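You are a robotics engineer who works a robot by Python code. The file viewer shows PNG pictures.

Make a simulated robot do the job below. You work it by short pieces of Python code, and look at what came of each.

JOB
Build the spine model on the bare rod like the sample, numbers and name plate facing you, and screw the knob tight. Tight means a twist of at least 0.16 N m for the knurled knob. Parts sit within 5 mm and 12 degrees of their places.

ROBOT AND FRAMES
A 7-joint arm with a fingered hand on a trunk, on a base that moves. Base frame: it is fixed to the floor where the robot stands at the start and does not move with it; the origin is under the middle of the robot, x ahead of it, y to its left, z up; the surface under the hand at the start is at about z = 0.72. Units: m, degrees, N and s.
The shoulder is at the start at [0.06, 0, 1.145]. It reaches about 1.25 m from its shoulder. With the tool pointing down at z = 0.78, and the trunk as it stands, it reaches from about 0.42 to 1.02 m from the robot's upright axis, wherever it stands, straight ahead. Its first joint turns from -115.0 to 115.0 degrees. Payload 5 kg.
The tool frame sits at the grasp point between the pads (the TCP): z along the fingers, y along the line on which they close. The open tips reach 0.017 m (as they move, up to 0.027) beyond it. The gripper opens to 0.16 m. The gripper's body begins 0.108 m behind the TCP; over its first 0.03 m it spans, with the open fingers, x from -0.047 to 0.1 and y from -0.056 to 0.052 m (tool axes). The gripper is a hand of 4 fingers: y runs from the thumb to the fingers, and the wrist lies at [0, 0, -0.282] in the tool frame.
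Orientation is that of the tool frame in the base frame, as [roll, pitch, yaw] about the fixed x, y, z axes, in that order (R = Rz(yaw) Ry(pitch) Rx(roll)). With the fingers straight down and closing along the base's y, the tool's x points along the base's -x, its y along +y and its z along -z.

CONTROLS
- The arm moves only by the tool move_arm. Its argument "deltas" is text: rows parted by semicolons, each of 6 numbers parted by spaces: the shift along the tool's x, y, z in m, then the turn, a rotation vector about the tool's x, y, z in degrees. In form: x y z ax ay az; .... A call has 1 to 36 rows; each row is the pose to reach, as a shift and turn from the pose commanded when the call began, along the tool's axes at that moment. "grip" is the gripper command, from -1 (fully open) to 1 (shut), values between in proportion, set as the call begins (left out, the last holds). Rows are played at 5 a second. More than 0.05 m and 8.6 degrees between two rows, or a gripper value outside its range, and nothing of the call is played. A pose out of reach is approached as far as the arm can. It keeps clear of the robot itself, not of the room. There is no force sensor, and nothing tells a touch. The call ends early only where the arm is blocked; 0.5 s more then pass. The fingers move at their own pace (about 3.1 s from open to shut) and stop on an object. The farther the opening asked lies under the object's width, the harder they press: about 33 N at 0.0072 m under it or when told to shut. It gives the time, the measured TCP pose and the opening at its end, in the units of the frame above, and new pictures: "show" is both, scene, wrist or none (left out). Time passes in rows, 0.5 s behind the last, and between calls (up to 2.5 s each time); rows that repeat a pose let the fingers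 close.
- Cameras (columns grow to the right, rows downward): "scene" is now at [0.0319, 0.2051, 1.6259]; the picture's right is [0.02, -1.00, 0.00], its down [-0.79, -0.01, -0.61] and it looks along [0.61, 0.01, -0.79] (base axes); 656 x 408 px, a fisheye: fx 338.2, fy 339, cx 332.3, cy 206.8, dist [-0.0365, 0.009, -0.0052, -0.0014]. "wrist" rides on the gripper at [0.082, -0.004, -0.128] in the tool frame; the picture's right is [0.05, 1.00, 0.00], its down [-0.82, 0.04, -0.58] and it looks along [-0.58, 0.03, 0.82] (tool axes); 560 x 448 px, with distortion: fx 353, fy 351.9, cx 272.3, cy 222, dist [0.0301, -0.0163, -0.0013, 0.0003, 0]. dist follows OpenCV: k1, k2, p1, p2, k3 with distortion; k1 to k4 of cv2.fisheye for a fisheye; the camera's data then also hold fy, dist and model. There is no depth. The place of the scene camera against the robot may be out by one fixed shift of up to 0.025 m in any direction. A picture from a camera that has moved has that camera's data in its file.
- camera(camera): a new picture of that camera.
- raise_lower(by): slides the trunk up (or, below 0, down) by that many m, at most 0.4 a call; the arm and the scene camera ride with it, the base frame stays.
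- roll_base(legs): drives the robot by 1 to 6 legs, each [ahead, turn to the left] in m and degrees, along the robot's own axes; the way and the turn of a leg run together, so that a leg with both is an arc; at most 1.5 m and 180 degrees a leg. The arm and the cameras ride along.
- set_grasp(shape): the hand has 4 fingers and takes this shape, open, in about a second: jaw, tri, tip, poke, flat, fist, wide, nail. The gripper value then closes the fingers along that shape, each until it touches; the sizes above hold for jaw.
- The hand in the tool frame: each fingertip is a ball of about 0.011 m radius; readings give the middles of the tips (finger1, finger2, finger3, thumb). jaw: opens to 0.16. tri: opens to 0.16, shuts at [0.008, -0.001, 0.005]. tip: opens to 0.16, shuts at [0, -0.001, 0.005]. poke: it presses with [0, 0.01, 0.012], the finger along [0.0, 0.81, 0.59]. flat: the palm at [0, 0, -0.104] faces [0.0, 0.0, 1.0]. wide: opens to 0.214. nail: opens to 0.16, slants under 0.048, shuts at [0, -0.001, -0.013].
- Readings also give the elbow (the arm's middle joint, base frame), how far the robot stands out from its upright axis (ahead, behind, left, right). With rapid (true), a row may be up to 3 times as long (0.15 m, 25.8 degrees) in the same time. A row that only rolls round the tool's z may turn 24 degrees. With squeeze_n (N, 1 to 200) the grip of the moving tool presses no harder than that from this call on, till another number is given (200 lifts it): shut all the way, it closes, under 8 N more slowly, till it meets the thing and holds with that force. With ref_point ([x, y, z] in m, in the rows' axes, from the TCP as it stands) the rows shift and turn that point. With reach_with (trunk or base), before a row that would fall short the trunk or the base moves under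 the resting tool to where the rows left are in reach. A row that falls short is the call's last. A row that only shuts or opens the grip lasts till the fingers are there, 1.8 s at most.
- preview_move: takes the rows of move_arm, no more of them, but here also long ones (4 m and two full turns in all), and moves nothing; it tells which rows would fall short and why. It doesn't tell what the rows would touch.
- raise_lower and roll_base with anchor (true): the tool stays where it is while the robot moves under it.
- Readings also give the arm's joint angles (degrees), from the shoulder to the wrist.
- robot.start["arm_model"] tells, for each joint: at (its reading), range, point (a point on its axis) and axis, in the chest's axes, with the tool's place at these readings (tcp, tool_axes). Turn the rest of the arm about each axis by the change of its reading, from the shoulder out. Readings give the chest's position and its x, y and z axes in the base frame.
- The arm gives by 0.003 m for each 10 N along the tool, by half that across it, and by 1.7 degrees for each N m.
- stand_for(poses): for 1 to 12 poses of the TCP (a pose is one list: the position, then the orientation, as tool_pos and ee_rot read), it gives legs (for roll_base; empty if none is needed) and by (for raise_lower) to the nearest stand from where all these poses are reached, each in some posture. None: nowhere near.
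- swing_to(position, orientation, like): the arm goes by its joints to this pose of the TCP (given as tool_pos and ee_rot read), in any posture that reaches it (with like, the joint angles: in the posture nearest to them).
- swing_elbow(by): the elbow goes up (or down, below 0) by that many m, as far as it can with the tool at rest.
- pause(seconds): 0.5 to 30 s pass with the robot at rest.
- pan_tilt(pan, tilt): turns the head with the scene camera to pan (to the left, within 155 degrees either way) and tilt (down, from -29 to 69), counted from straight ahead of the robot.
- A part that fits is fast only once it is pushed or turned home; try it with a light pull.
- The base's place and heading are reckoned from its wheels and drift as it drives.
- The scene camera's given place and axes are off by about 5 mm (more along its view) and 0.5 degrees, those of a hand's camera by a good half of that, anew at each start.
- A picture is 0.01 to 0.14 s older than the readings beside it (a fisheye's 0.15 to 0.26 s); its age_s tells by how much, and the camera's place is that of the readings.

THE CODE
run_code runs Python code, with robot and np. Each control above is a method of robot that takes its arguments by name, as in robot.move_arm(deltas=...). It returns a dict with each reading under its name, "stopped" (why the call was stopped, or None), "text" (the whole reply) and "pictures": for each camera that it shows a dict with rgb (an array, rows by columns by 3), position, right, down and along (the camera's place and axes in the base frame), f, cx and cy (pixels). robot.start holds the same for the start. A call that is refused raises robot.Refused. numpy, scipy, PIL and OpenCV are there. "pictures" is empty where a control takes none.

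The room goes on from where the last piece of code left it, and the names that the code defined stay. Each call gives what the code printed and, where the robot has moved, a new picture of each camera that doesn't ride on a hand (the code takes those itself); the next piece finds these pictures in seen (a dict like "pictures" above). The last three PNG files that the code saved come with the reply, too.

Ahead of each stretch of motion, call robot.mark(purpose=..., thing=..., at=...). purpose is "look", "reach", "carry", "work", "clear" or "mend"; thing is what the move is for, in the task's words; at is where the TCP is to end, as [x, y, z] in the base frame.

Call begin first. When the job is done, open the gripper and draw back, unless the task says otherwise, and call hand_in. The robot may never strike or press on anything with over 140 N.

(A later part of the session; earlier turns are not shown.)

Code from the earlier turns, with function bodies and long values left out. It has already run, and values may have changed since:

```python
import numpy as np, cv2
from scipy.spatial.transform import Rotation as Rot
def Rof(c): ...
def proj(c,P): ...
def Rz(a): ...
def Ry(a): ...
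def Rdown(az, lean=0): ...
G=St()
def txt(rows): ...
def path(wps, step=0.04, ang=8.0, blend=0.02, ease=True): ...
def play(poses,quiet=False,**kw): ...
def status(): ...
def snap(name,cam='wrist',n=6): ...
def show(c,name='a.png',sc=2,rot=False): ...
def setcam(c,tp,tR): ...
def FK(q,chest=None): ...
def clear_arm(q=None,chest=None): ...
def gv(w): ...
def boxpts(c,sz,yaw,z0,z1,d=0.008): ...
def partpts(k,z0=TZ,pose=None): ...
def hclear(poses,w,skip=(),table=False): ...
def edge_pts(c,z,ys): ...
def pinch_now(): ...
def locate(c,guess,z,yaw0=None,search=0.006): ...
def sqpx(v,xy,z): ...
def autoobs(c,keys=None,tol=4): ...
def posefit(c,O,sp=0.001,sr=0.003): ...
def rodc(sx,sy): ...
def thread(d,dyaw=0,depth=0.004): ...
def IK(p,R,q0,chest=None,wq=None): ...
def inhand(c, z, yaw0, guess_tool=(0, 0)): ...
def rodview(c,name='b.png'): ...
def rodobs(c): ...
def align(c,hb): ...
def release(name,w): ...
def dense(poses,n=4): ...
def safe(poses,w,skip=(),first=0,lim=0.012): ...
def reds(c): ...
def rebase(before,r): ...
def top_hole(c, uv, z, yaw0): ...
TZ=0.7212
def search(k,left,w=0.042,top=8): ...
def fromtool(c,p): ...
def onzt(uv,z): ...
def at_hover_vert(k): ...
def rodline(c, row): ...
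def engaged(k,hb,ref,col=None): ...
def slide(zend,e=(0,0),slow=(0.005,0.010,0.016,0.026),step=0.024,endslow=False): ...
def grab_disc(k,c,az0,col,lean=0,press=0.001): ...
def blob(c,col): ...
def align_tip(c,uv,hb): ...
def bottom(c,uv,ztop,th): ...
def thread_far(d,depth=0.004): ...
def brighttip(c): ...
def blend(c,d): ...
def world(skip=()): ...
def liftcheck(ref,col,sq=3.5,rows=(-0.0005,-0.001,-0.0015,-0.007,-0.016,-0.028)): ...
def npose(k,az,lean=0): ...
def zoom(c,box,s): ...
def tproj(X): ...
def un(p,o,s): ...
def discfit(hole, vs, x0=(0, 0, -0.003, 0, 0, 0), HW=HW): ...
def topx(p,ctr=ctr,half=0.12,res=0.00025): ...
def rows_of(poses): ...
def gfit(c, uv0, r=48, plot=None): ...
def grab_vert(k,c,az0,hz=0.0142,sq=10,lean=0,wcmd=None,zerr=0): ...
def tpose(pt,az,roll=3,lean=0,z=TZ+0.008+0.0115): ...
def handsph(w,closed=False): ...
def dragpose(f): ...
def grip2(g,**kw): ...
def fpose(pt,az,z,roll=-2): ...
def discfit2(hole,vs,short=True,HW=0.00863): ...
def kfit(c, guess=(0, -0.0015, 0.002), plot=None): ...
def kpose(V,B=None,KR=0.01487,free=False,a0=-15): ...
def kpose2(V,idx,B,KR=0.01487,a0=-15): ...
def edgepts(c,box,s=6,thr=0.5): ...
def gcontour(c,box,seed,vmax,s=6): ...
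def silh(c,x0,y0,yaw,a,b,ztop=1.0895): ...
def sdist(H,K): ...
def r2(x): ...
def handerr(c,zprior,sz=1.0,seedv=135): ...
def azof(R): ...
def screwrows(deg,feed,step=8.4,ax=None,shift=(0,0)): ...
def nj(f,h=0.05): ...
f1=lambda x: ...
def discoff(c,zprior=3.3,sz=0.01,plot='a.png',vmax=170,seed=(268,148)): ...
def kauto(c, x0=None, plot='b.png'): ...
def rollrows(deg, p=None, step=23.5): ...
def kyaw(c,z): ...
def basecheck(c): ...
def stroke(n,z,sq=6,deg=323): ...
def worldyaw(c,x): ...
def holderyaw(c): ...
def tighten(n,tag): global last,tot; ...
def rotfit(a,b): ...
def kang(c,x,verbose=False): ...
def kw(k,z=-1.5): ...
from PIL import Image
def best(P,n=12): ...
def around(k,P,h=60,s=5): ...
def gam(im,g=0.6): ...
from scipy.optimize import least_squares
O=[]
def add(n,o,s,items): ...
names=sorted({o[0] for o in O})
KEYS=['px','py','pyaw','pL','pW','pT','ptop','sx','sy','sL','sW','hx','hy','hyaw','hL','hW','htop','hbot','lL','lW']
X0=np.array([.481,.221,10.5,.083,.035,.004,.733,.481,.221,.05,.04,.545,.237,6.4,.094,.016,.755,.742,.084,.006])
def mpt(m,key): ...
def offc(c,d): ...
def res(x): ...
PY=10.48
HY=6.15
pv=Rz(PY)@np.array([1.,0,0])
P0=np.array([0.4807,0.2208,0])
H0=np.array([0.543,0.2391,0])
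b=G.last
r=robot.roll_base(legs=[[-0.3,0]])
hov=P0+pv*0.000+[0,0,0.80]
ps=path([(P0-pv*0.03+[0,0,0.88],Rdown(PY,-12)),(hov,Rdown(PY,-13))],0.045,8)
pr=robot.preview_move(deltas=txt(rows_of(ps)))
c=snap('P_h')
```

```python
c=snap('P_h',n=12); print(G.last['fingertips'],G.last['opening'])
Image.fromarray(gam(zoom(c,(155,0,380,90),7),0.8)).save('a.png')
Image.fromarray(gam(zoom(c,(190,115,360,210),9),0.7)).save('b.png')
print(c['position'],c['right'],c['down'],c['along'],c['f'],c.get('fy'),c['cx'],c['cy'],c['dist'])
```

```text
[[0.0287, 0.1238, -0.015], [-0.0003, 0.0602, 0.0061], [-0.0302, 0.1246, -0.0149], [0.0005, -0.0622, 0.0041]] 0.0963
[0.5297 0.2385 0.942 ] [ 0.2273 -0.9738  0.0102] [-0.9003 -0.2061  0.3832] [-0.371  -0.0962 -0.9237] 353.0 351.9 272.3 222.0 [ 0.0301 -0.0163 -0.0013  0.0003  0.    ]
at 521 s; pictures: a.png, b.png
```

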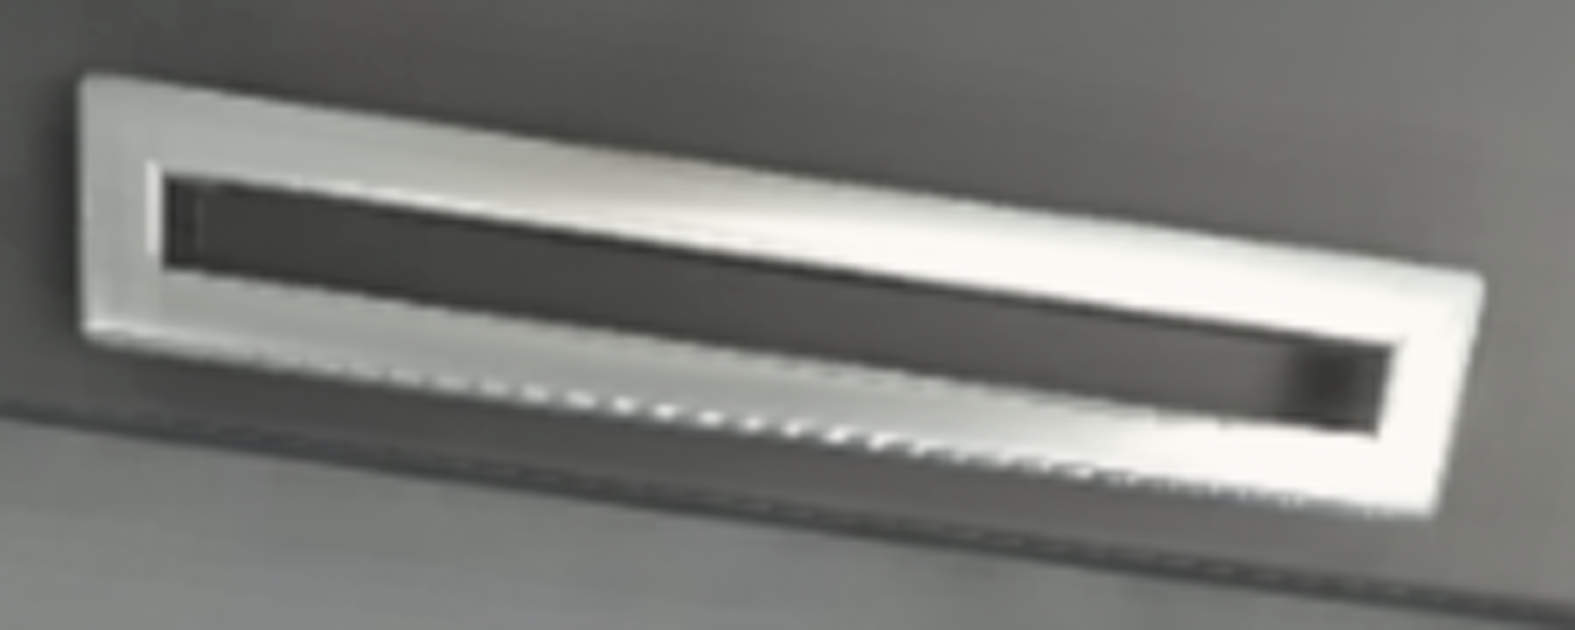

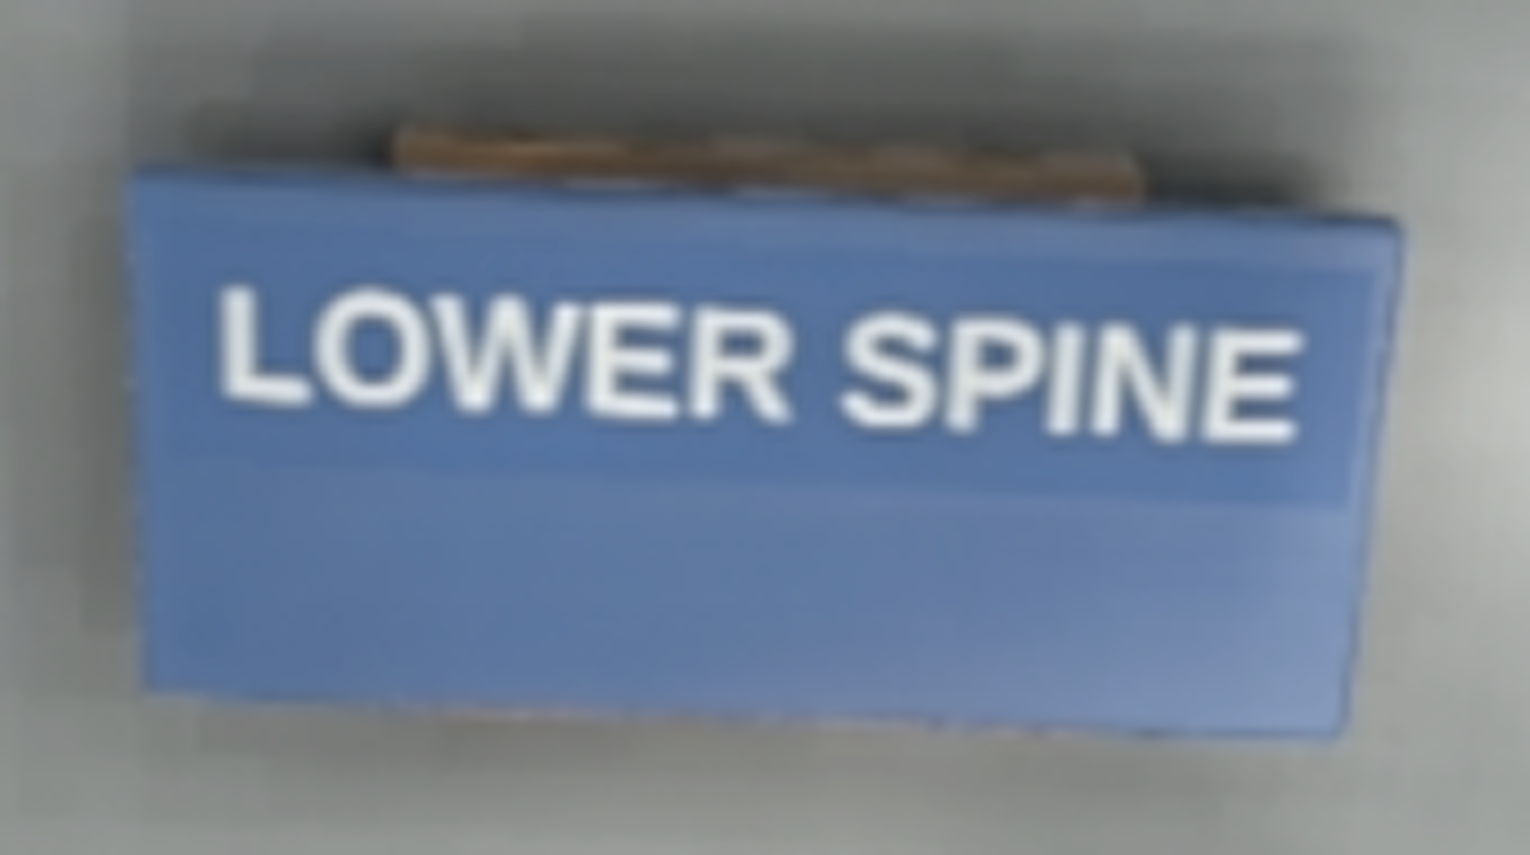

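```python
print({n:('ep' in G.pics[n]) for n in names}, G.tm, G.intr)
add('P_h',(155,0),7,[(('H',1,1,1),(79,70)),(('H',1,-1,1),(1489,274)),(('H',-1,-1,1),(1436,519)),(('H',-1,1,1),(81,342)),(('L',1,1,1),(164,176)),(('L',1,-1,1),(1395,344)),(('L',-1,-1,1),(1379,438)),(('L',-1,1,1),(164,266))])
add('P_h',(190,115),9,[(('P',1,1,1),(129,180)),(('P',1,-1,1),(1409,228)),(('P',-1,-1,1),(1347,742)),(('P',-1,1,1),(143,692)),(('S',1,1,1),(396,136)),(('S',1,-1,1),(1143,163))])
names=sorted({o[0] for o in O})
for n in names:
    c=G.pics[n]
    if 'ep' not in c: setcam(c,c['tp'],c['tR'])
SIG={n:np.array([1.5]*3+[.15]*3) for n in names}; SIG['P_h']=np.array([10,10,1.5,.15,.15,1])
def res(x):
    m=dict(zip(KEYS,x[:20])); D=x[20:].reshape(-1,6); C={n:offc(G.pics[n],D[i]) for i,n in enumerate(names)}
    r=[(proj(C[n],mpt(m,k))[0]-uv)/0.3 for n,k,uv in O]
    return np.r_[np.ravel(r),(D/np.array([SIG[n] for n in names])).ravel()]
s=least_squares(res,np.r_[X0,np.zeros(6*len(names))],x_scale='jac',loss='soft_l1')
cov=np.linalg.inv(s.jac.T@s.jac); PM=dict(zip(KEYS,s.x[:20]))
print({k:(round(s.x[i],4),round(np.sqrt(cov[i,i]),4)) for i,k in enumerate(KEYS)})
print(np.abs(s.fun[:2*len(O)]).mean()*.3); D=dict(zip(names,s.x[20:].reshape(-1,6))); print({k:v.round(2).tolist() for k,v in D.items()})
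print(s.fun[2*len(O)-28:2*len(O)].round(1))
def handof(c):
    R=Rof(c)@G.Rm.T; return c['position']-R@G.tm,R
p,R=handof(offc(G.pics['P_h'],D['P_h'])); print('true-cmd',((p-G.p)*1000).round(1),Rot.from_matrix(R@G.R.T).as_rotvec(degrees=True).round(2),'true-read',((p-G.pics['P_h']['tp'])*1000).round(1))
```

```text
{'K_t0': True, 'K_ul4': True, 'K_w1': True, 'gF_rel': True, 'gH_rel': True, 'l1c': True, 'w17': False, 'w4': True, 'w46': False, 'w55': True, 'w6': False} [ 0.0815 -0.004  -0.1283] [353.1846 351.9715 271.5139 222.1144]
{'px': (np.float64(0.4809), np.float64(0.0006)), 'py': (np.float64(0.2206), np.float64(0.0006)), 'pyaw': (np.float64(10.4074), np.float64(0.1072)), 'pL': (np.float64(0.083), np.float64(0.0002)), 'pW': (np.float64(0.0349), np.float64(0.0001)), 'pT': (np.float64(0.0048), np.float64(0.0002)), 'ptop': (np.float64(0.7326), np.float64(0.0003)), 'sx': (np.float64(0.4811), np.float64(0.0006)), 'sy': (np.float64(0.2206), np.float64(0.0007)), 'sL': (np.float64(0.0496), np.float64(0.0003)), 'sW': (np.float64(0.0399), np.float64(0.0003)), 'hx': (np.float64(0.5431), np.float64(0.0006)), 'hy': (np.float64(0.2388), np.float64(0.0006)), 'hyaw': (np.float64(5.9028), np.float64(0.1157)), 'hL': (np.float64(0.0953), np.float64(0.0002)), 'hW': (np.float64(0.0156), np.float64(0.0002)), 'htop': (np.float64(0.7517), np.float64(0.0003)), 'hbot': (np.float64(0.7407), np.float64(0.0004)), 'lL': (np.float64(0.0843), np.float64(0.0002)), 'lW': (np.float64(0.0054), np.float64(0.0001))}
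0.21691194304311265
{'K_t0': [0.28, -0.73, 1.07, -0.09, -0.01, 0.03], 'K_ul4': [-0.46, -0.12, 0.07, -0.03, 0.03, -0.06], 'K_w1': [-0.57, -0.14, 0.17, -0.01, 0.05, 0.04], 'P_h': [0.35, -2.01, 0.74, 0.02, -0.01, -0.14], 'gF_rel': [0.05, 0.11, -0.89, 0.05, -0.03, 0.01], 'gH_rel': [-0.17, 0.04, -0.21, 0.02, 0.01, 0.06], 'l1c': [0.22, -0.17, -0.96, -0.02, -0.05, -0.2], 'w17': [0.16, -0.12, -0.46, 0.01, -0.0, 0.04], 'w4': [0.23, 1.42, -1.42, -0.05, -0.03, -0.04], 'w46': [-0.33, 0.66, 0.65, 0.06, 0.06, -0.04], 'w55': [0.73, 0.52, 1.14, 0.14, -0.03, -0.02], 'w6': [-0.13, -1.4, 0.63, -0.01, 0.07, 0.09]}
[ 0.9  2.9  0.4 -0.7  1.6  0.7 -0.1 -1.5 -0.1 -0.1 -0.1  0.5 -0.4 -3.
 -0.6  0.5 -0.5 -0.7 -0.7  0.6 -1.  -1.5  0.8  0.8 -0.6 -0.4  1.4  1. ]
true-cmd [-0.2  1.6 -0.7] [ 0.08  0.2  -0.39] true-read [ 0.3 -1.9  0.7]
at 521 s; pictures: none, as the robot has not moved
```

```python
PY=PM['pyaw']; HY=PM['hyaw']; pv=Rz(PY)@np.array([1.,0,0]); hv=Rz(HY)@np.array([1.,0,0]); pl=Rz(PY)@np.array([0,1.,0]); hl=Rz(HY)@np.array([0,1.,0])
P0=np.array([PM['px'],PM['py'],0]); H0=np.array([PM['hx'],PM['hy'],0])
G.off=p-G.p; G.offR=R@G.R.T
Rt=Rdown(PY,-13); pt=P0+pv*0.002+[0,0,0.7392]; pt=pt-np.r_[(Rt@[0,0,0.005])[:2],0]
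Rc=G.offR.T@Rt; pc=pt-G.off
ps=path([(pc+[0,0,0.02],Rc),(pc,Rc)],0.025,8); print(hclear(dense(ps),0.096,('plate',)))
robot.mark(purpose='reach',thing='name plate',at=pc.round(3).tolist())
play(ps); c=snap('P_pre',n=8); show(c,'a.png',2); print(G.last['fingertips'])
```

```text
[(0.023, 'stack'), (0.031, 'base'), (0.047, 'rod')]
t 522.4 tcp [0.4816, 0.2228, 0.7421] err mm [-0.3  3.7  2.2] deg [ 0.23 -0.07  0.02] open 0.0963 q [-5.4, 36.4, 4.9, 114.7, -8.6, 16.0, 96.1] elb [0.1623, 0.1484, 1.3977] chest [-0.2255, 0.1137, 1.0208]
[[0.0287, 0.1238, -0.015], [-0.0003, 0.0602, 0.0061], [-0.0302, 0.1246, -0.0149], [0.0005, -0.0622, 0.0041]]
at 522 s; pictures: scene, a.png
```

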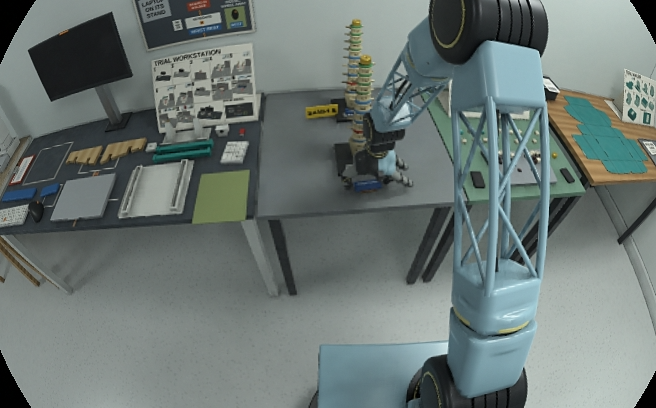

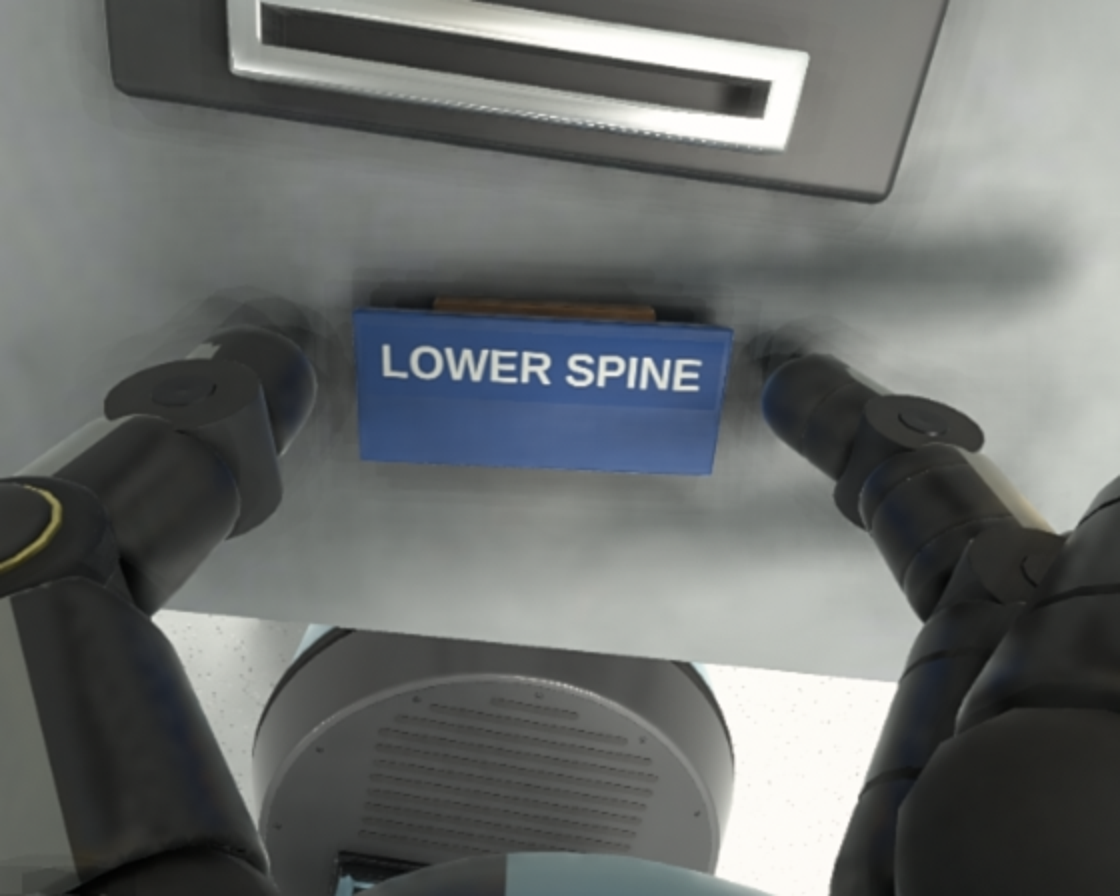

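```python
from scipy.ndimage import map_coordinates, gaussian_filter1d
def lum(c):
    r=c['rgb'].astype(float); return r@[0.299,0.587,0.114]
def rect(W,L,z=0,cx=0): # edges of a rectangle, local x across, y along
    q=[np.array([cx+a*W/2,b*L/2,z]) for a,b in((1,1),(1,-1),(-1,-1),(-1,1))]
    return {'far':(q[0],q[1]),'right':(q[1],q[2]),'near':(q[2],q[3]),'left':(q[3],q[0])}
def findedges(c,pf,edges,sr=3,img=None,minm=4):
    # pf: local->pixel ; edges: list of (a,b,n,pol) ; pol: sign of the change going from inside to outside (0 any)
    I=lum(c) if img is None else img; out=[]
    for a,b,n,pol in edges:
        t=np.linspace(0.15,0.85,n) if n<8 else np.linspace(0.04,0.96,n); X=a+t[:,None]*(b-a); U=pf(X); T=pf(X+(b-a)*0.01)-U; T/=np.linalg.norm(T,axis=1)[:,None]; N=np.c_[T[:,1],-T[:,0]]
        ss=np.arange(-sr-1,sr+1.01,0.1); hw=min(2.5,0.4*np.linalg.norm(U[-1]-U[0])/n+0.5)
        for x,u,tt,nn in zip(X,U,T,N):
            P=u+ss[:,None,None]*nn+np.linspace(-hw,hw,5)[None,:,None]*tt
            if P.min()<0 or P[...,0].max()>I.shape[1]-1 or P[...,1].max()>I.shape[0]-1: continue
            pr=map_coordinates(I,[P[...,1],P[...,0]],order=3,mode='nearest',prefilter=False).mean(1); g=np.gradient(gaussian_filter1d(pr,2,mode='nearest'),0.1)
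            g=np.abs(g) if pol==0 else g*pol; g[:10]=-1e3; g[-10:]=-1e3; i=int(g.argmax())
            if g[i]<minm or i<=10 or i>=len(ss)-11: continue
            out.append((x,u+ss[i]*nn,nn))
    return out
def fitobj(pfun,c,edges,x0,sig,srs=(5,2.5,1.5),img=None,verbose=True):
    x=np.array(x0,float); x00=x.copy()
    for sr in srs:
        E=findedges(c,lambda X:pfun(x,X),edges,sr,img); X=np.array([e[0] for e in E]); U=np.array([e[1] for e in E]); N=np.array([e[2] for e in E])
        s=least_squares(lambda y:np.r_[((pfun(y,X)-U)*N).sum(1)/0.25,(y-x00)/sig],x,loss='soft_l1'); x=s.x
    sd=np.sqrt(np.diag(np.linalg.inv(s.jac.T@s.jac)))
    if verbose: print('n',len(E),'res px',(np.abs(s.fun[:len(E)]).mean()*.25).round(2),'x',x.round(2),'sd',sd.round(2))
    return x,E
def w2l(c0,yaw,z): return lambda X:X@Rz(yaw).T+np.r_[c0[:2],z]
def wedges(holder=True,plate=True,which=None):
    E=[]
    if holder:
        f=w2l(H0,HY,PM['htop'])
        for k,(a,b) in rect(PM['hW'],PM['hL']).items():
            if which is None or 'H'+k in which: E.append((f(a),f(b),24 if k in('far','near') else 5,-1))
        for k,(a,b) in rect(PM['lW'],PM['lL']).items():
            if which is None or 'L'+k in which: E.append((f(a),f(b),24 if k in('far','near') else 3,1))
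    if plate:
        f=w2l(P0,PY,PM['ptop'])
        for k,(a,b) in rect(PM['pW'],PM['pL']).items(): E.append((f(a),f(b),24 if k in('far','near') else 12,-1 if k=='far' else 1))
    return E
def handpf(p0,R0):
    def pf(x,X):
        R=Rot.from_rotvec(np.radians(x[3:6])).as_matrix()@R0; return tproj((X-(p0+x[:3]/1000))@R)
    return pf
def drawE(c,pf,edges,E,box,s,name,g=0.75):
    im=gam(zoom(c,box,s),g).copy()
    for a,b,n,pol in edges:
        U=(pf(a+np.linspace(0,1,12)[:,None]*(b-a))-box[:2]+.5)*s-.5; cv2.polylines(im,[np.round(U*16).astype(np.int32)],False,(255,0,0),1,cv2.LINE_AA,4)
    for e in E:
        u=(e[1]-box[:2]+.5)*s-.5; cv2.circle(im,tuple(np.round(u).astype(int)),2,(0,255,0),-1)
    Image.fromarray(im).save(name)
def locate(c,edges,guess=None,srs=(5,2.5,1.5)):
    p0=c['tp']+G.dr if guess is None else guess; R0=G.dR@c['tR']; pf=handpf(p0,R0)
    x,E=fitobj(pf,c,edges,np.zeros(6),np.array([3,3,3,.12,.12,.4]),srs)
    p=p0+x[:3]/1000; R=Rot.from_rotvec(np.radians(x[3:])).as_matrix()@R0; c['hp'],c['hR']=p,R
    print('hand',p.round(4),'true-cmd',((p-c['cp'])*1000).round(1),Rot.from_matrix(R@c['cR'].T).as_rotvec(degrees=True).round(2),'true-read',((p-c['tp'])*1000).round(1))
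    return p,R,(lambda X:pf(x,X)),E
G.dr=np.array([0.3,-1.9,0.7])/1000; G.dR=Rz(-0.14)
ed=wedges()
p,R,pf,E=locate(G.pics['P_h'],ed)
p,R,pf,E=locate(G.pics['P_pre'],ed); drawE(G.pics['P_pre'],pf,ed,E,np.array((100,0,420,250)),5,'a.png')
for t,r in ((c['tips'][1],.0105),(c['tips'][3],.0128)):
    b=p+R@t; print('ball',((b-P0)@pv*1000).round(1),((b-P0)@pl*1000).round(1),'z-ptop',((b[2]-PM['ptop'])*1000).round(1),'gap to table',((b[2]-r-TZ)*1000).round(1))
```

```text
n 163 res px 0.35 x [-0.19 -0.14 -0.46  0.11 -0.28  0.04] sd [0.11 0.16 0.09 0.13 0.11 0.04]
hand [0.4803 0.2223 0.7988] true-cmd [-0.4  1.5 -1.2] [ 0.17 -0.06 -0.35] true-read [ 0.1 -2.   0.2]
n 143 res px 0.45 x [-0.12 -0.99 -1.25  0.16 -0.17 -0.03] sd [0.02 0.05 0.06 0.11 0.09 0.03]
hand [0.4818 0.2199 0.7415] true-cmd [-0.1  0.8  1.7] [ 0.39 -0.25 -0.15] true-read [ 0.2 -2.9 -0.6]
ball 2.2 -61.0 z-ptop 2.7 gap to table 3.6
ball 1.9 61.4 z-ptop 5.3 gap to table 3.9
at 522 s; pictures: a.png
```

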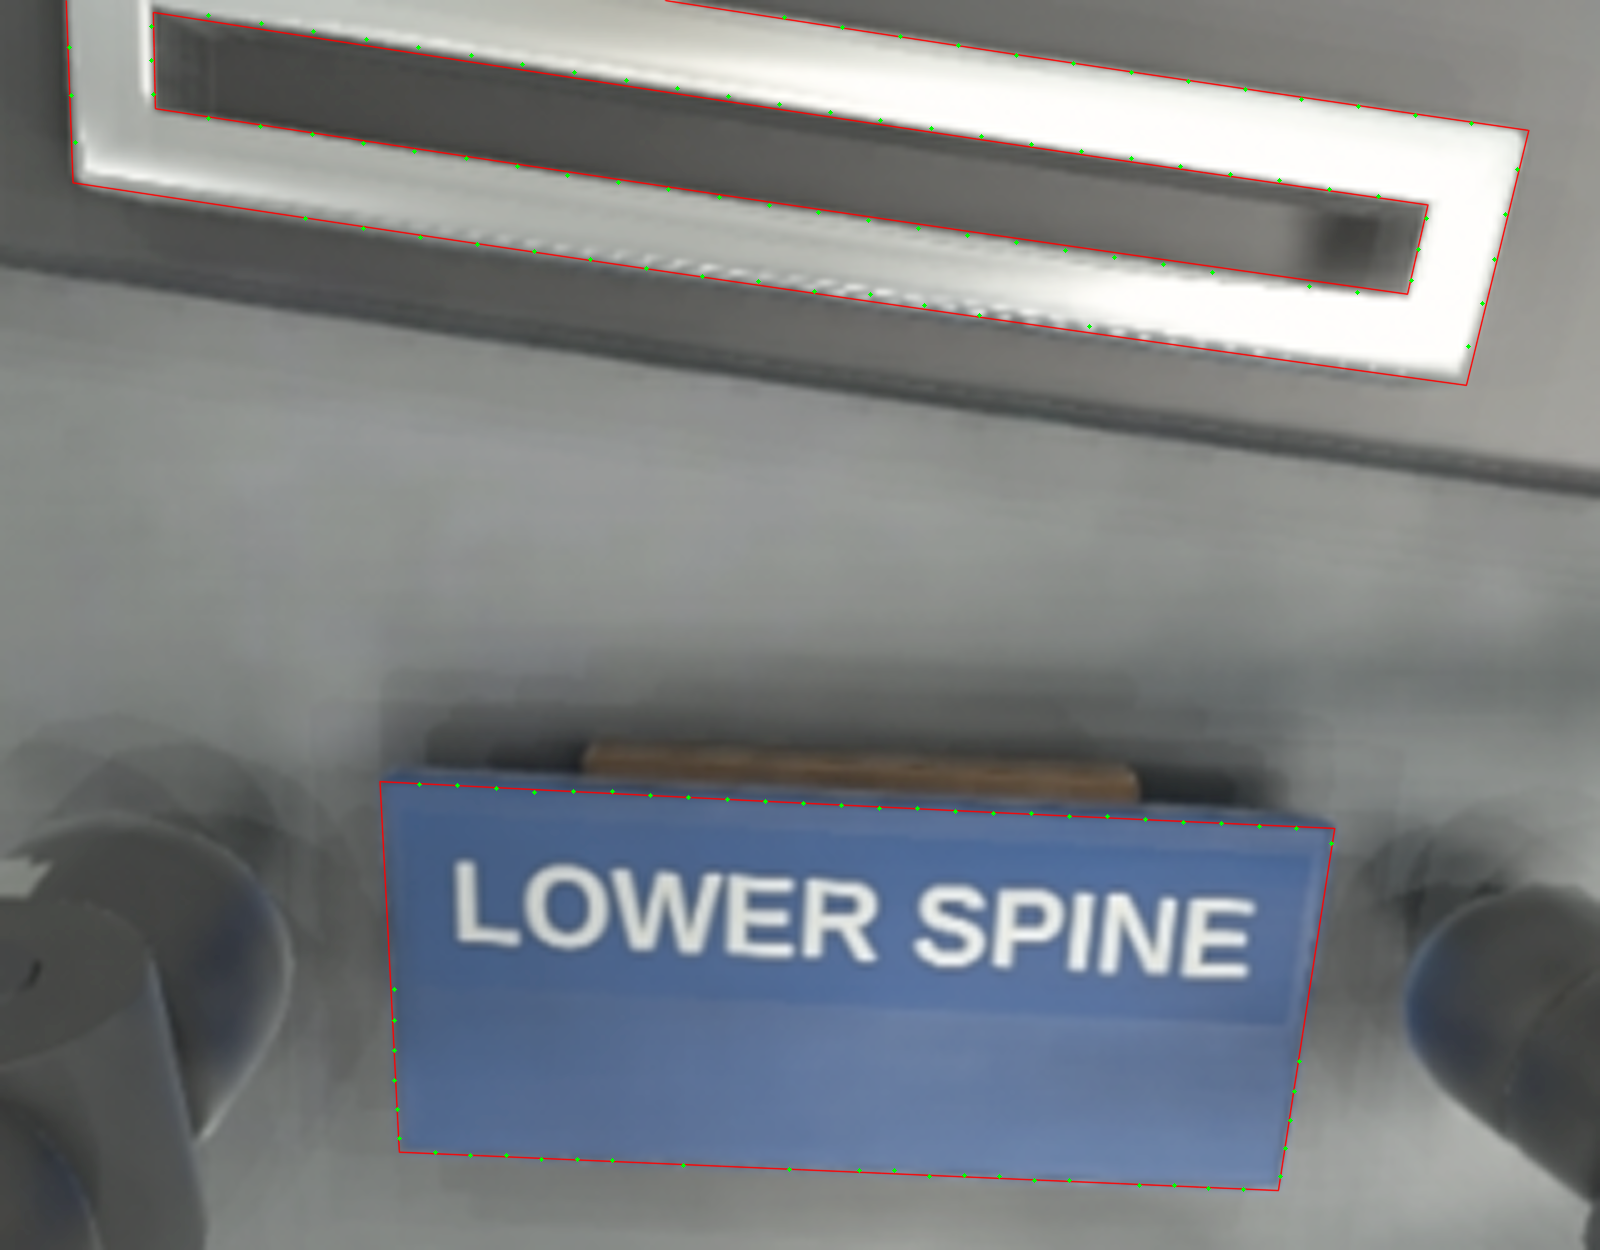

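```python
robot.mark(purpose='reach',thing='name plate',at=(G.p+[0,0,-0.0032]).round(3).tolist())
tg=G.p+[0,0,-0.0032]
play([(G.p+[0,0,-0.002],G.R),(tg,G.R)])
c=snap('P_pre2',n=6); p,R,pf,E=locate(c,ed)
def balls(c,org,ax1,ax2):
    for t,r in ((c['tips'][1],.0105),(c['tips'][3],.0128)):
        b=c['hp']+c['hR']@t; print('ball along',((b-org)@ax1*1000).round(1),'lat',((b-org)@ax2*1000).round(1),'z',b[2].round(4),'gap to table',((b[2]-r-TZ)*1000).round(1))
balls(c,P0,pv,pl)
gap=min((p+R@c['tips'][1])[2]-.0105-TZ,(p+R@c['tips'][3])[2]-.0128-TZ)
if gap<0.0016:
    play([(G.p,G.R)]*4,grip=gv(0.07),squeeze_n=5); c=snap('P_g1',n=6); print(G.last['fingertips']); show(c,'a.png',2)
```

```text
t 523.1 tcp [0.481, 0.2219, 0.7382] err mm [-0.9  2.8  1.5] deg [ 0.13 -0.09 -0.  ] open 0.0962 q [-5.7, 36.6, 4.6, 114.8, -8.6, 15.7, 96.3] elb [0.165, 0.1497, 1.3934] chest [-0.2255, 0.1137, 1.0208]
n 138 res px 0.45 x [ 0.09 -0.08  0.07  0.27 -0.12 -0.04] sd [0.02 0.04 0.06 0.13 0.08 0.03]
hand [0.4814 0.2199 0.739 ] true-cmd [-0.5  0.8  2.3] [ 0.4  -0.21 -0.18] true-read [ 0.4 -2.   0.8]
ball along 1.7 lat -60.9 z 0.7327 gap to table 1.0
ball along 1.6 lat 61.5 z 0.7354 gap to table 1.4
t 525.0 tcp [0.4811, 0.222, 0.7385] err mm [-0.8  2.9  1.8] deg [ 0.13 -0.09 -0.  ] open 0.0793 q [-5.7, 36.5, 4.6, 114.7, -8.6, 15.8, 96.3] elb [0.165, 0.1497, 1.3934] chest [-0.2255, 0.1137, 1.0208]
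[[0.0304, 0.1026, 0.0003], [0.0001, 0.0504, 0.0061], [-0.0296, 0.1012, 0.0013], [0.0003, -0.0521, 0.0037]]
at 525 s; pictures: scene, a.png
```

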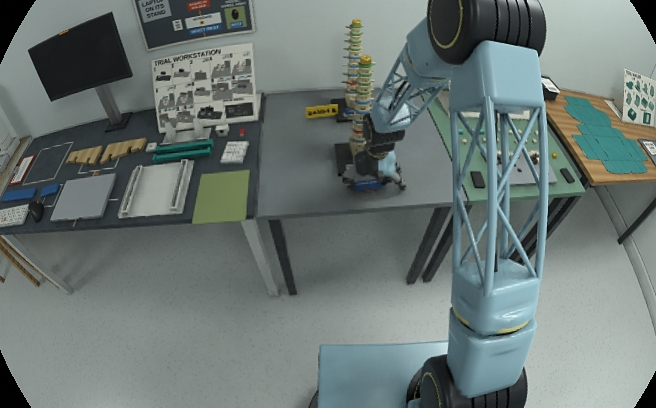

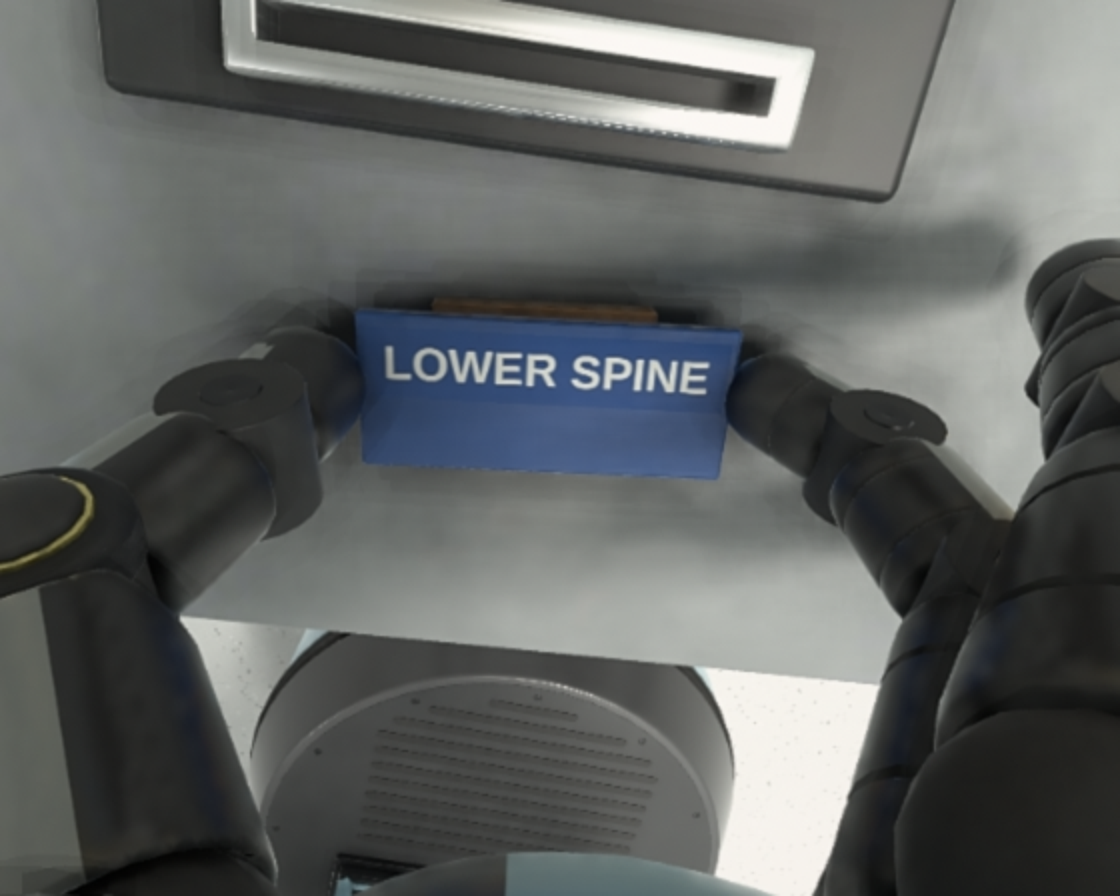

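```python
p1=G.p.copy(); tg=p1-pv*0.0228+[0,0,0.0008]
robot.mark(purpose='carry',thing='name plate',at=tg.round(3).tolist())
play([(p1-pv*0.002+[0,0,0.0025],G.R),(p1-pv*0.009+[0,0,0.003],G.R),(p1-pv*0.017+[0,0,0.003],G.R),(p1-pv*0.022+[0,0,0.002],G.R),(tg,G.R)])
c=snap('P_s1',n=6); show(c,'a.png',2); print(G.last['fingertips'])
edH=wedges(plate=False); p,R,pf,E=locate(c,edH); balls(c,P0,pv,pl)
```

```text
t 526.3 tcp [0.4571, 0.2179, 0.741] err mm [-2.4  2.9  3.5] deg [ 0.23 -0.07  0.02] open 0.0792 q [-5.7, 34.9, 4.3, 118.3, -8.3, 13.8, 96.0] elb [0.1544, 0.1484, 1.4055] chest [-0.2254, 0.1138, 1.0208]
[[0.0307, 0.1017, 0.0024], [0.0001, 0.0504, 0.0061], [-0.0303, 0.0997, 0.002], [0.0003, -0.0521, 0.0037]]
Traceback (most recent call last):
  File "code245", line 55, in locate
    x,E=fitobj(pf,c,edges,np.zeros(6),np.array([3,3,3,.12,.12,.4]),srs)
        ~~~~~~^^^^^^^^^^^^^^^^^^^^^^^^^^^^^^^^^^^^^^^^^^^^^^^^^^^^^^^^^
  File "code245", line 25, in fitobj
    s=least_squares(lambda y:np.r_[((pfun(y,X)-U)*N).sum(1)/0.25,(y-x00)/sig],x,loss='soft_l1'); x=s.x
  File "code245", line 25, in <lambda>
    s=least_squares(lambda y:np.r_[((pfun(y,X)-U)*N).sum(1)/0.25,(y-x00)/sig],x,loss='soft_l1'); x=s.x
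                                     ~~~~^^^^^
  File "code245", line 44, in pf
    R=Rot.from_rotvec(np.radians(x[3:6])).as_matrix()@R0; return tproj((X-(p0+x[:3]/1000))@R)
                                                                        ~^^~~~~~~~~~~~~~~
ValueError: operands could not be broadcast together with shapes (0,) (3,)
at 526 s; pictures: scene, a.png
```

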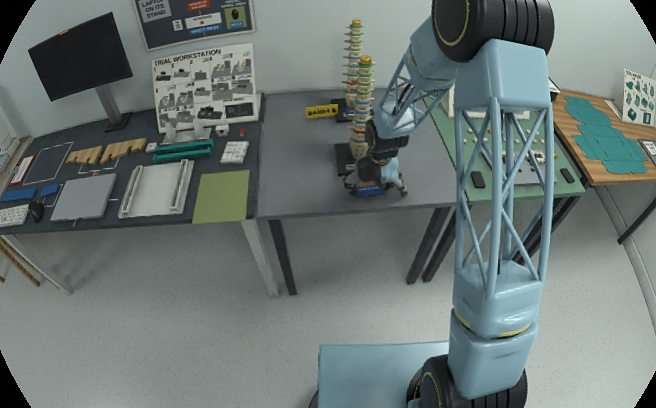

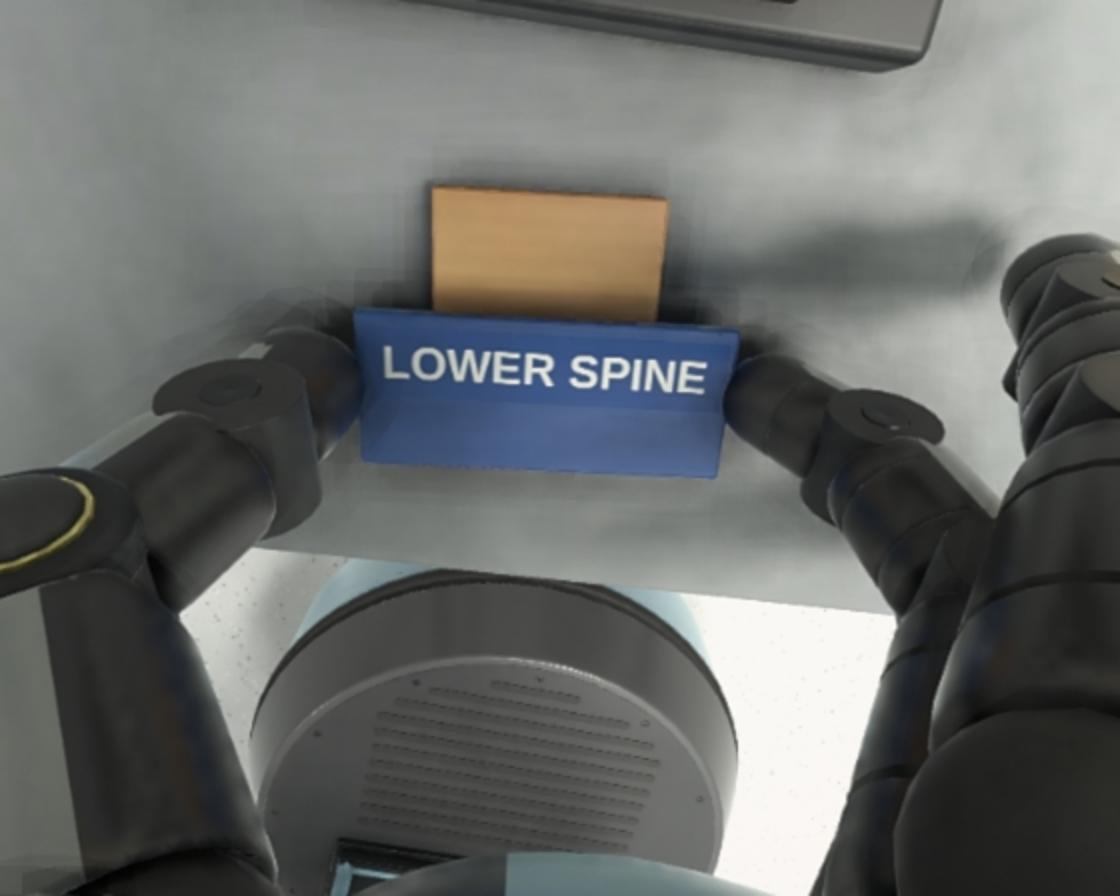

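```python
S0=np.array([PM['sx'],PM['sy'],0]); STOP=PM['ptop']-PM['pT']
f=w2l(S0,PY,STOP); rc=rect(PM['sW'],PM['sL'])
edS=[(f(rc['far'][0]),f(rc['far'][1]),20,-1),(f(rc['right'][0]),f(rc['right'][0]*.45+rc['right'][1]*.55),10,-1),(f(rc['left'][1]*.45+rc['left'][0]*.55),f(rc['left'][1]),10,-1)]
p,R,pf,E=locate(c,edS); balls(c,P0,pv,pl); drawE(c,pf,edS,E,np.array((150,70,400,260)),6,'a.png')
```

```text
n 40 res px 0.19 x [ 1.54 -0.26 -0.56  0.01 -0.02  0.12] sd [0.04 0.07 0.19 0.12 0.12 0.11]
hand [0.4589 0.2157 0.7411] true-cmd [-0.5  0.7  3.7] [ 0.23 -0.09  0.  ] true-read [ 1.8 -2.2  0.1]
ball along -20.6 lat -51.2 z 0.7351 gap to table 3.4
ball along -21.7 lat 51.3 z 0.7377 gap to table 3.7
at 526 s; pictures: a.png
```

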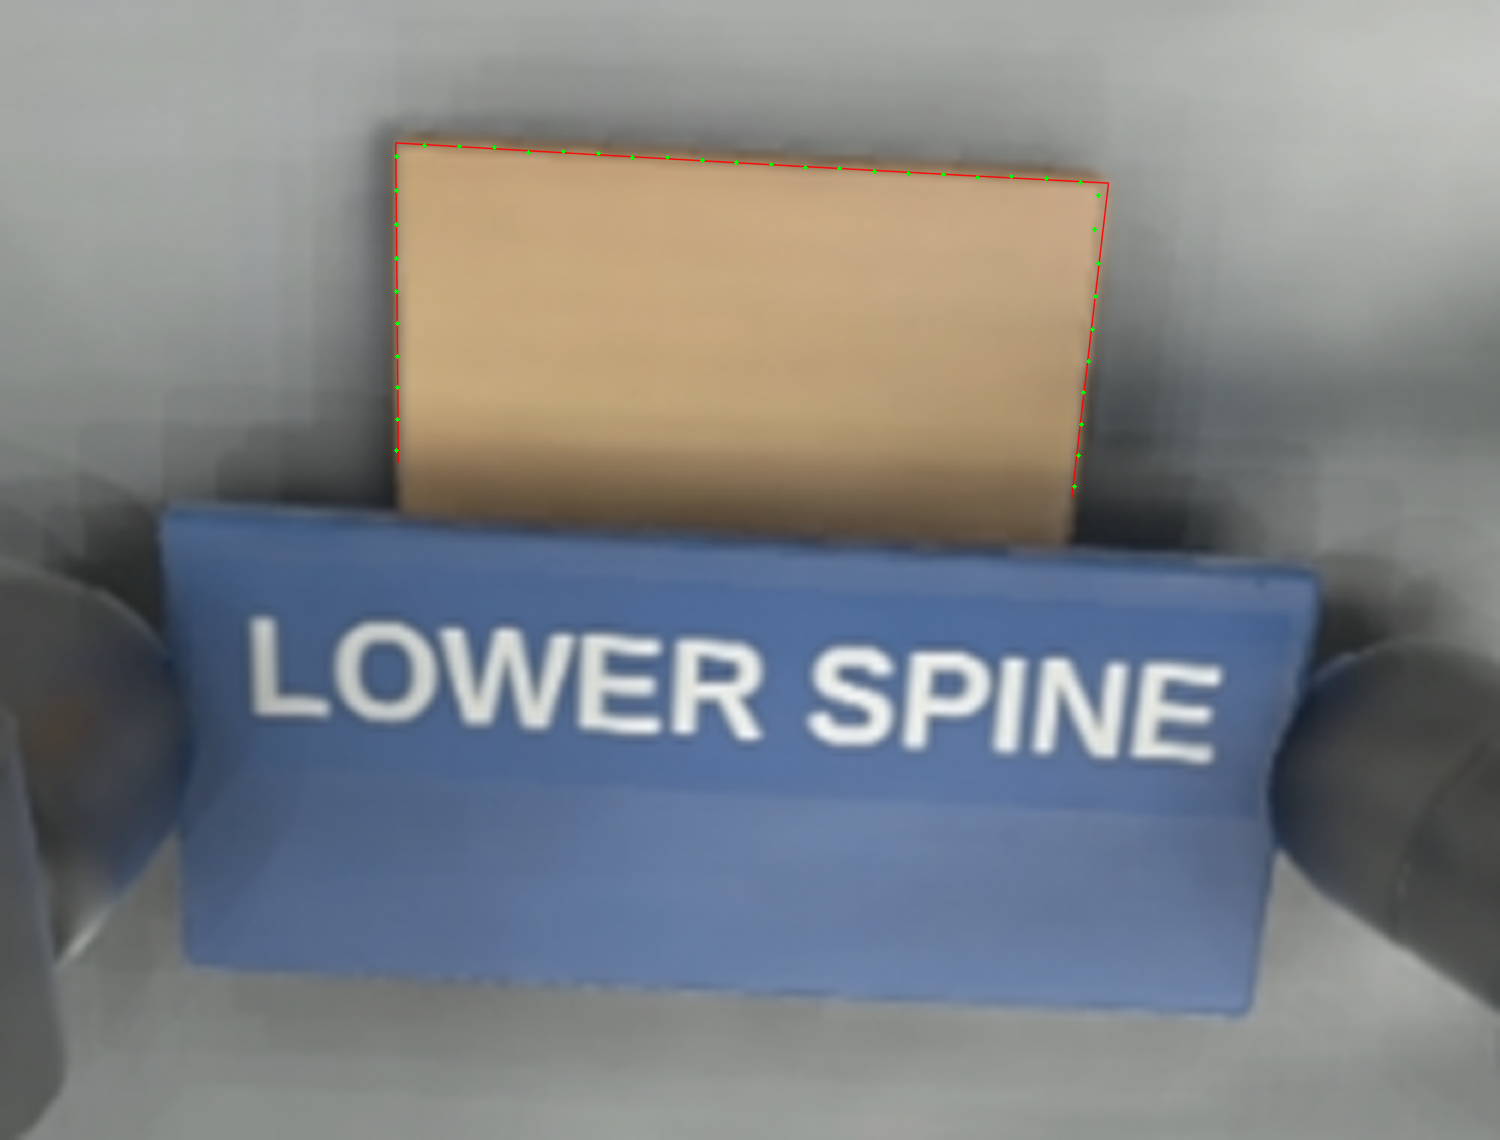

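```python
robot.mark(purpose='carry',thing='name plate',at=(G.p+[0,0,-0.002]).round(3).tolist())
tg=G.p+[0,0,-0.0019]; play([(tg,G.R)])
G.off=np.array([-0.0005,0.0008,0.003]); G.offR=Rot.from_rotvec(np.radians([0.25,-0.15,-0.1])).as_matrix()
Rt=Rdown(PY,-1); pt=P0+pv*(-0.0142)+[0,0,0.7395]; Rc=G.offR.T@Rt; pc=pt-G.off
ps=[(G.p,G.R)]*2+path([(pc,Rc)],0.02,5); print(hclear(dense(ps),0.096,('plate',)))
robot.mark(purpose='reach',thing='name plate',at=pc.round(3).tolist())
play(ps,grip=gv(0.1)); c=snap('P_r1',n=8); show(c,'a.png',2); print(G.last['fingertips'])
```

```text
t 526.7 tcp [0.4587, 0.217, 0.7402] err mm [-0.8  2.   4.6] deg [ 0.13 -0.09 -0.  ] open 0.0793 q [-5.6, 35.0, 4.3, 118.3, -8.3, 13.7, 96.0] elb [0.1522, 0.1479, 1.4066] chest [-0.2255, 0.1137, 1.0208]
[(0.008, 'stack'), (0.031, 'rod'), (0.042, 'base')]
t 529.4 tcp [0.4657, 0.2194, 0.7386] err mm [-1.7  2.2  2.1] deg [ 0.06  0.32 -0.41] open 0.098 q [-4.6, 39.2, 6.3, 107.7, -7.5, 32.8, 95.6] elb [0.1829, 0.1481, 1.3795] chest [-0.225, 0.1155, 1.0229]
[[0.0299, 0.1161, -0.0081], [0.0005, 0.0597, 0.0069], [-0.0299, 0.1229, -0.0132], [-0.0001, -0.0617, 0.0031]]
at 529 s; pictures: scene, a.png
```

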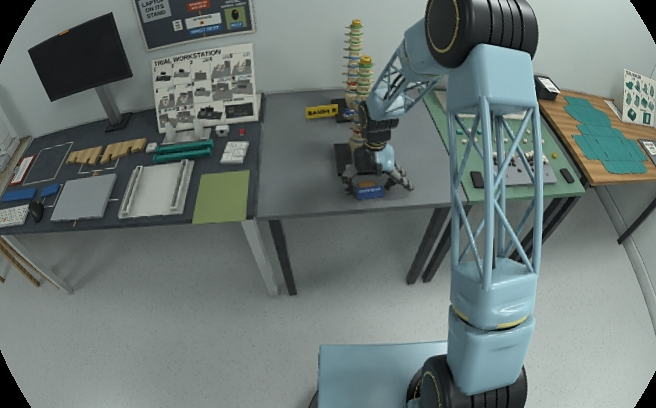

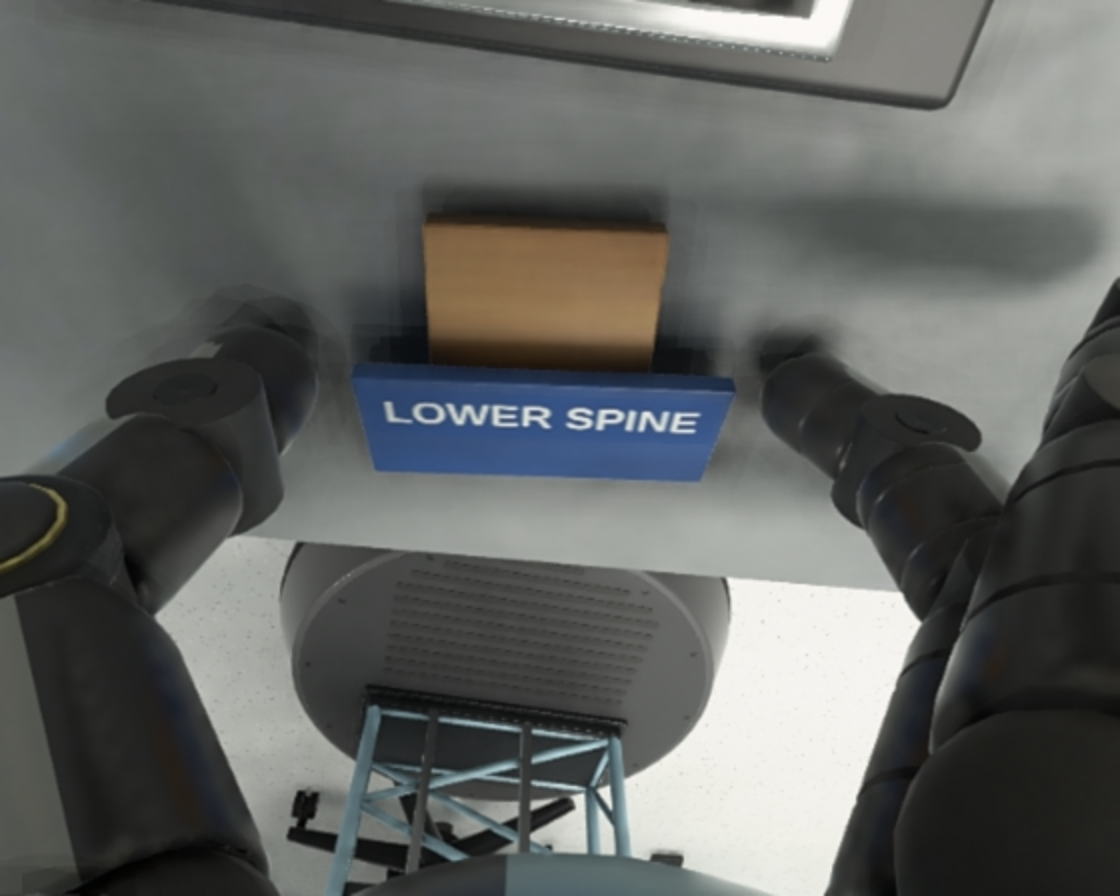

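```python
def white(c): return c['rgb'][...,0].astype(float)*0.5+c['rgb'][...,1]*0.5
# text template in plate coordinates (x toward top edge, y to the left, z normal; origin at the middle of the text face)
c0=G.pics['P_pre2']; f0=w2l(P0,PY,PM['ptop'])
gx,gy=np.meshgrid(np.arange(0.0025,0.0140,0.0003),np.arange(-0.0385,0.0386,0.0003),indexing='ij'); TX=np.c_[gx.ravel(),gy.ravel(),np.zeros(gx.size)]
u=tproj((f0(TX)-c0['hp'])@c0['hR']); TV=map_coordinates(white(c0),[u[:,1],u[:,0]],order=3); TV=(TV-TV.mean())/TV.std()
from scipy.ndimage import gaussian_filter
def platepf(t0,Q0):
    def pf(x,X): return tproj(X@(Rot.from_rotvec(np.radians(x[3:6])).as_matrix()@Q0).T+t0+x[:3]/1000)
    return pf
def blue(c): r=c['rgb'].astype(float); return r[...,2]-r[...,0]
def fitplate(c,t0,Q0,edges,sig=np.array([5,5,5,3,6,3.]),img=None):
    pf=platepf(t0,Q0); x=np.zeros(6); W=white(c)
    for bl,sr in((3,0),(1.5,0),(0.7,3),(0.3,1.5)):
        I=gaussian_filter(W,bl); T=gaussian_filter(TV.reshape(gx.shape),bl*1.4,mode='nearest').ravel(); T=(T-T.mean())/T.std()
        E=findedges(c,lambda X:pf(x,X),edges,sr,img) if sr else []
        X=np.array([e[0] for e in E]); U=np.array([e[1] for e in E]); N=np.array([e[2] for e in E])
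        def r(y):
            u=pf(y,TX); v=map_coordinates(I,[u[:,1],u[:,0]],order=1); v=(v-v.mean())/v.std()
            e=((pf(y,X)-U)*N).sum(1)/0.25 if len(E) else []
            return np.r_[(v-T)*0.8,e,y/(sig if sr else np.array([5,5,2,.3,.3,.3]))*(1 if sr else 5)]
        s=least_squares(r,x,loss='soft_l1',diff_step=None); x=s.x
    sd=np.sqrt(np.diag(np.linalg.inv(s.jac.T@s.jac))); print('text rms',(s.fun[:len(TX)].std()/.8).round(2),'edges',len(E),(np.abs(s.fun[len(TX):-6]).mean()*.25).round(2),'x',x.round(2),'sd',sd.round(2))
    return t0+x[:3]/1000,Rot.from_rotvec(np.radians(x[3:6])).as_matrix()@Q0,(lambda X:pf(x,X)),E
p,R,pf,E=locate(c,edS)
th=17; Qw=Rz(PY)@Ry(-th); tw=P0+pv*(-0.0198)+[0,0,STOP]+Qw@np.array([-0.004,0,PM['pT']])
rc=rect(PM['pW'],PM['pL']); rb=rect(PM['pW'],PM['pL'],-PM['pT'])
edP=[rc['near']+(24,0),rc['left']+(12,0),rc['right']+(12,0),rb['far']+(24,0)]
t,Q,pf2,E=fitplate(c,R.T@(tw-p),R.T@Qw,edP,img=blue(c)); drawE(c,pf2,edP+[rc['far']+(2,0)],E,np.array((150,150,400,260)),6,'a.png')
def report(c,t,Q):
    print('plate in tool',(t*1000).round(1),'axes',Q.T.round(3).tolist(),'alpha',np.degrees(np.arcsin(-Q[2,0])).round(1))
    for tp in (c['tips'][1],c['tips'][3]): print(' ball in plate',(Q.T@(np.array(tp)-t)*1000).round(1))
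report(c,t,Q); Qw=R@Q; tw=p+R@t; print('world',tw.round(4),'along',((tw-P0)@pv*1000).round(1),Rot.from_matrix(Qw).as_euler('xyz',degrees=True).round(2)); balls(c,P0,pv,pl)
print('bottom edge z',(tw+Qw@[-0.0175,0,-PM['pT']])[2])
```

```text
n 39 res px 0.17 x [ 0.78 -0.57  0.84 -0.02  0.01  0.16] sd [0.07 0.05 0.21 0.12 0.12 0.1 ]
hand [0.4668 0.2169 0.7401] true-cmd [-0.6 -0.3  3.6] [ 0.04  0.33 -0.39] true-read [ 1.1 -2.5  1.5]
text rms 0.23 edges 72 0.34 x [-2.73  0.88 -0.18 -0.3   1.77 -0.05] sd [0.05 0.01 0.06 0.09 0.1  0.07]
plate in tool [-13.3  -0.1   8.6] axes [[0.95, -0.006, -0.314], [-0.006, -1.0, 0.003], [-0.314, -0.001, -0.95]] alpha 18.3
 ball in plate [ 13.3 -59.9  -2.8]
 ball in plate [14.7 61.5  1.2]
world [0.4537 0.2147 0.7314] along -27.8 [ -0.33 -18.76  10.56]
ball along -14.3 lat -60.8 z 0.7334 gap to table 1.7
ball along -14.3 lat 60.6 z 0.7369 gap to table 2.9
bottom edge z 0.7212819503992772
at 529 s; pictures: a.png
```

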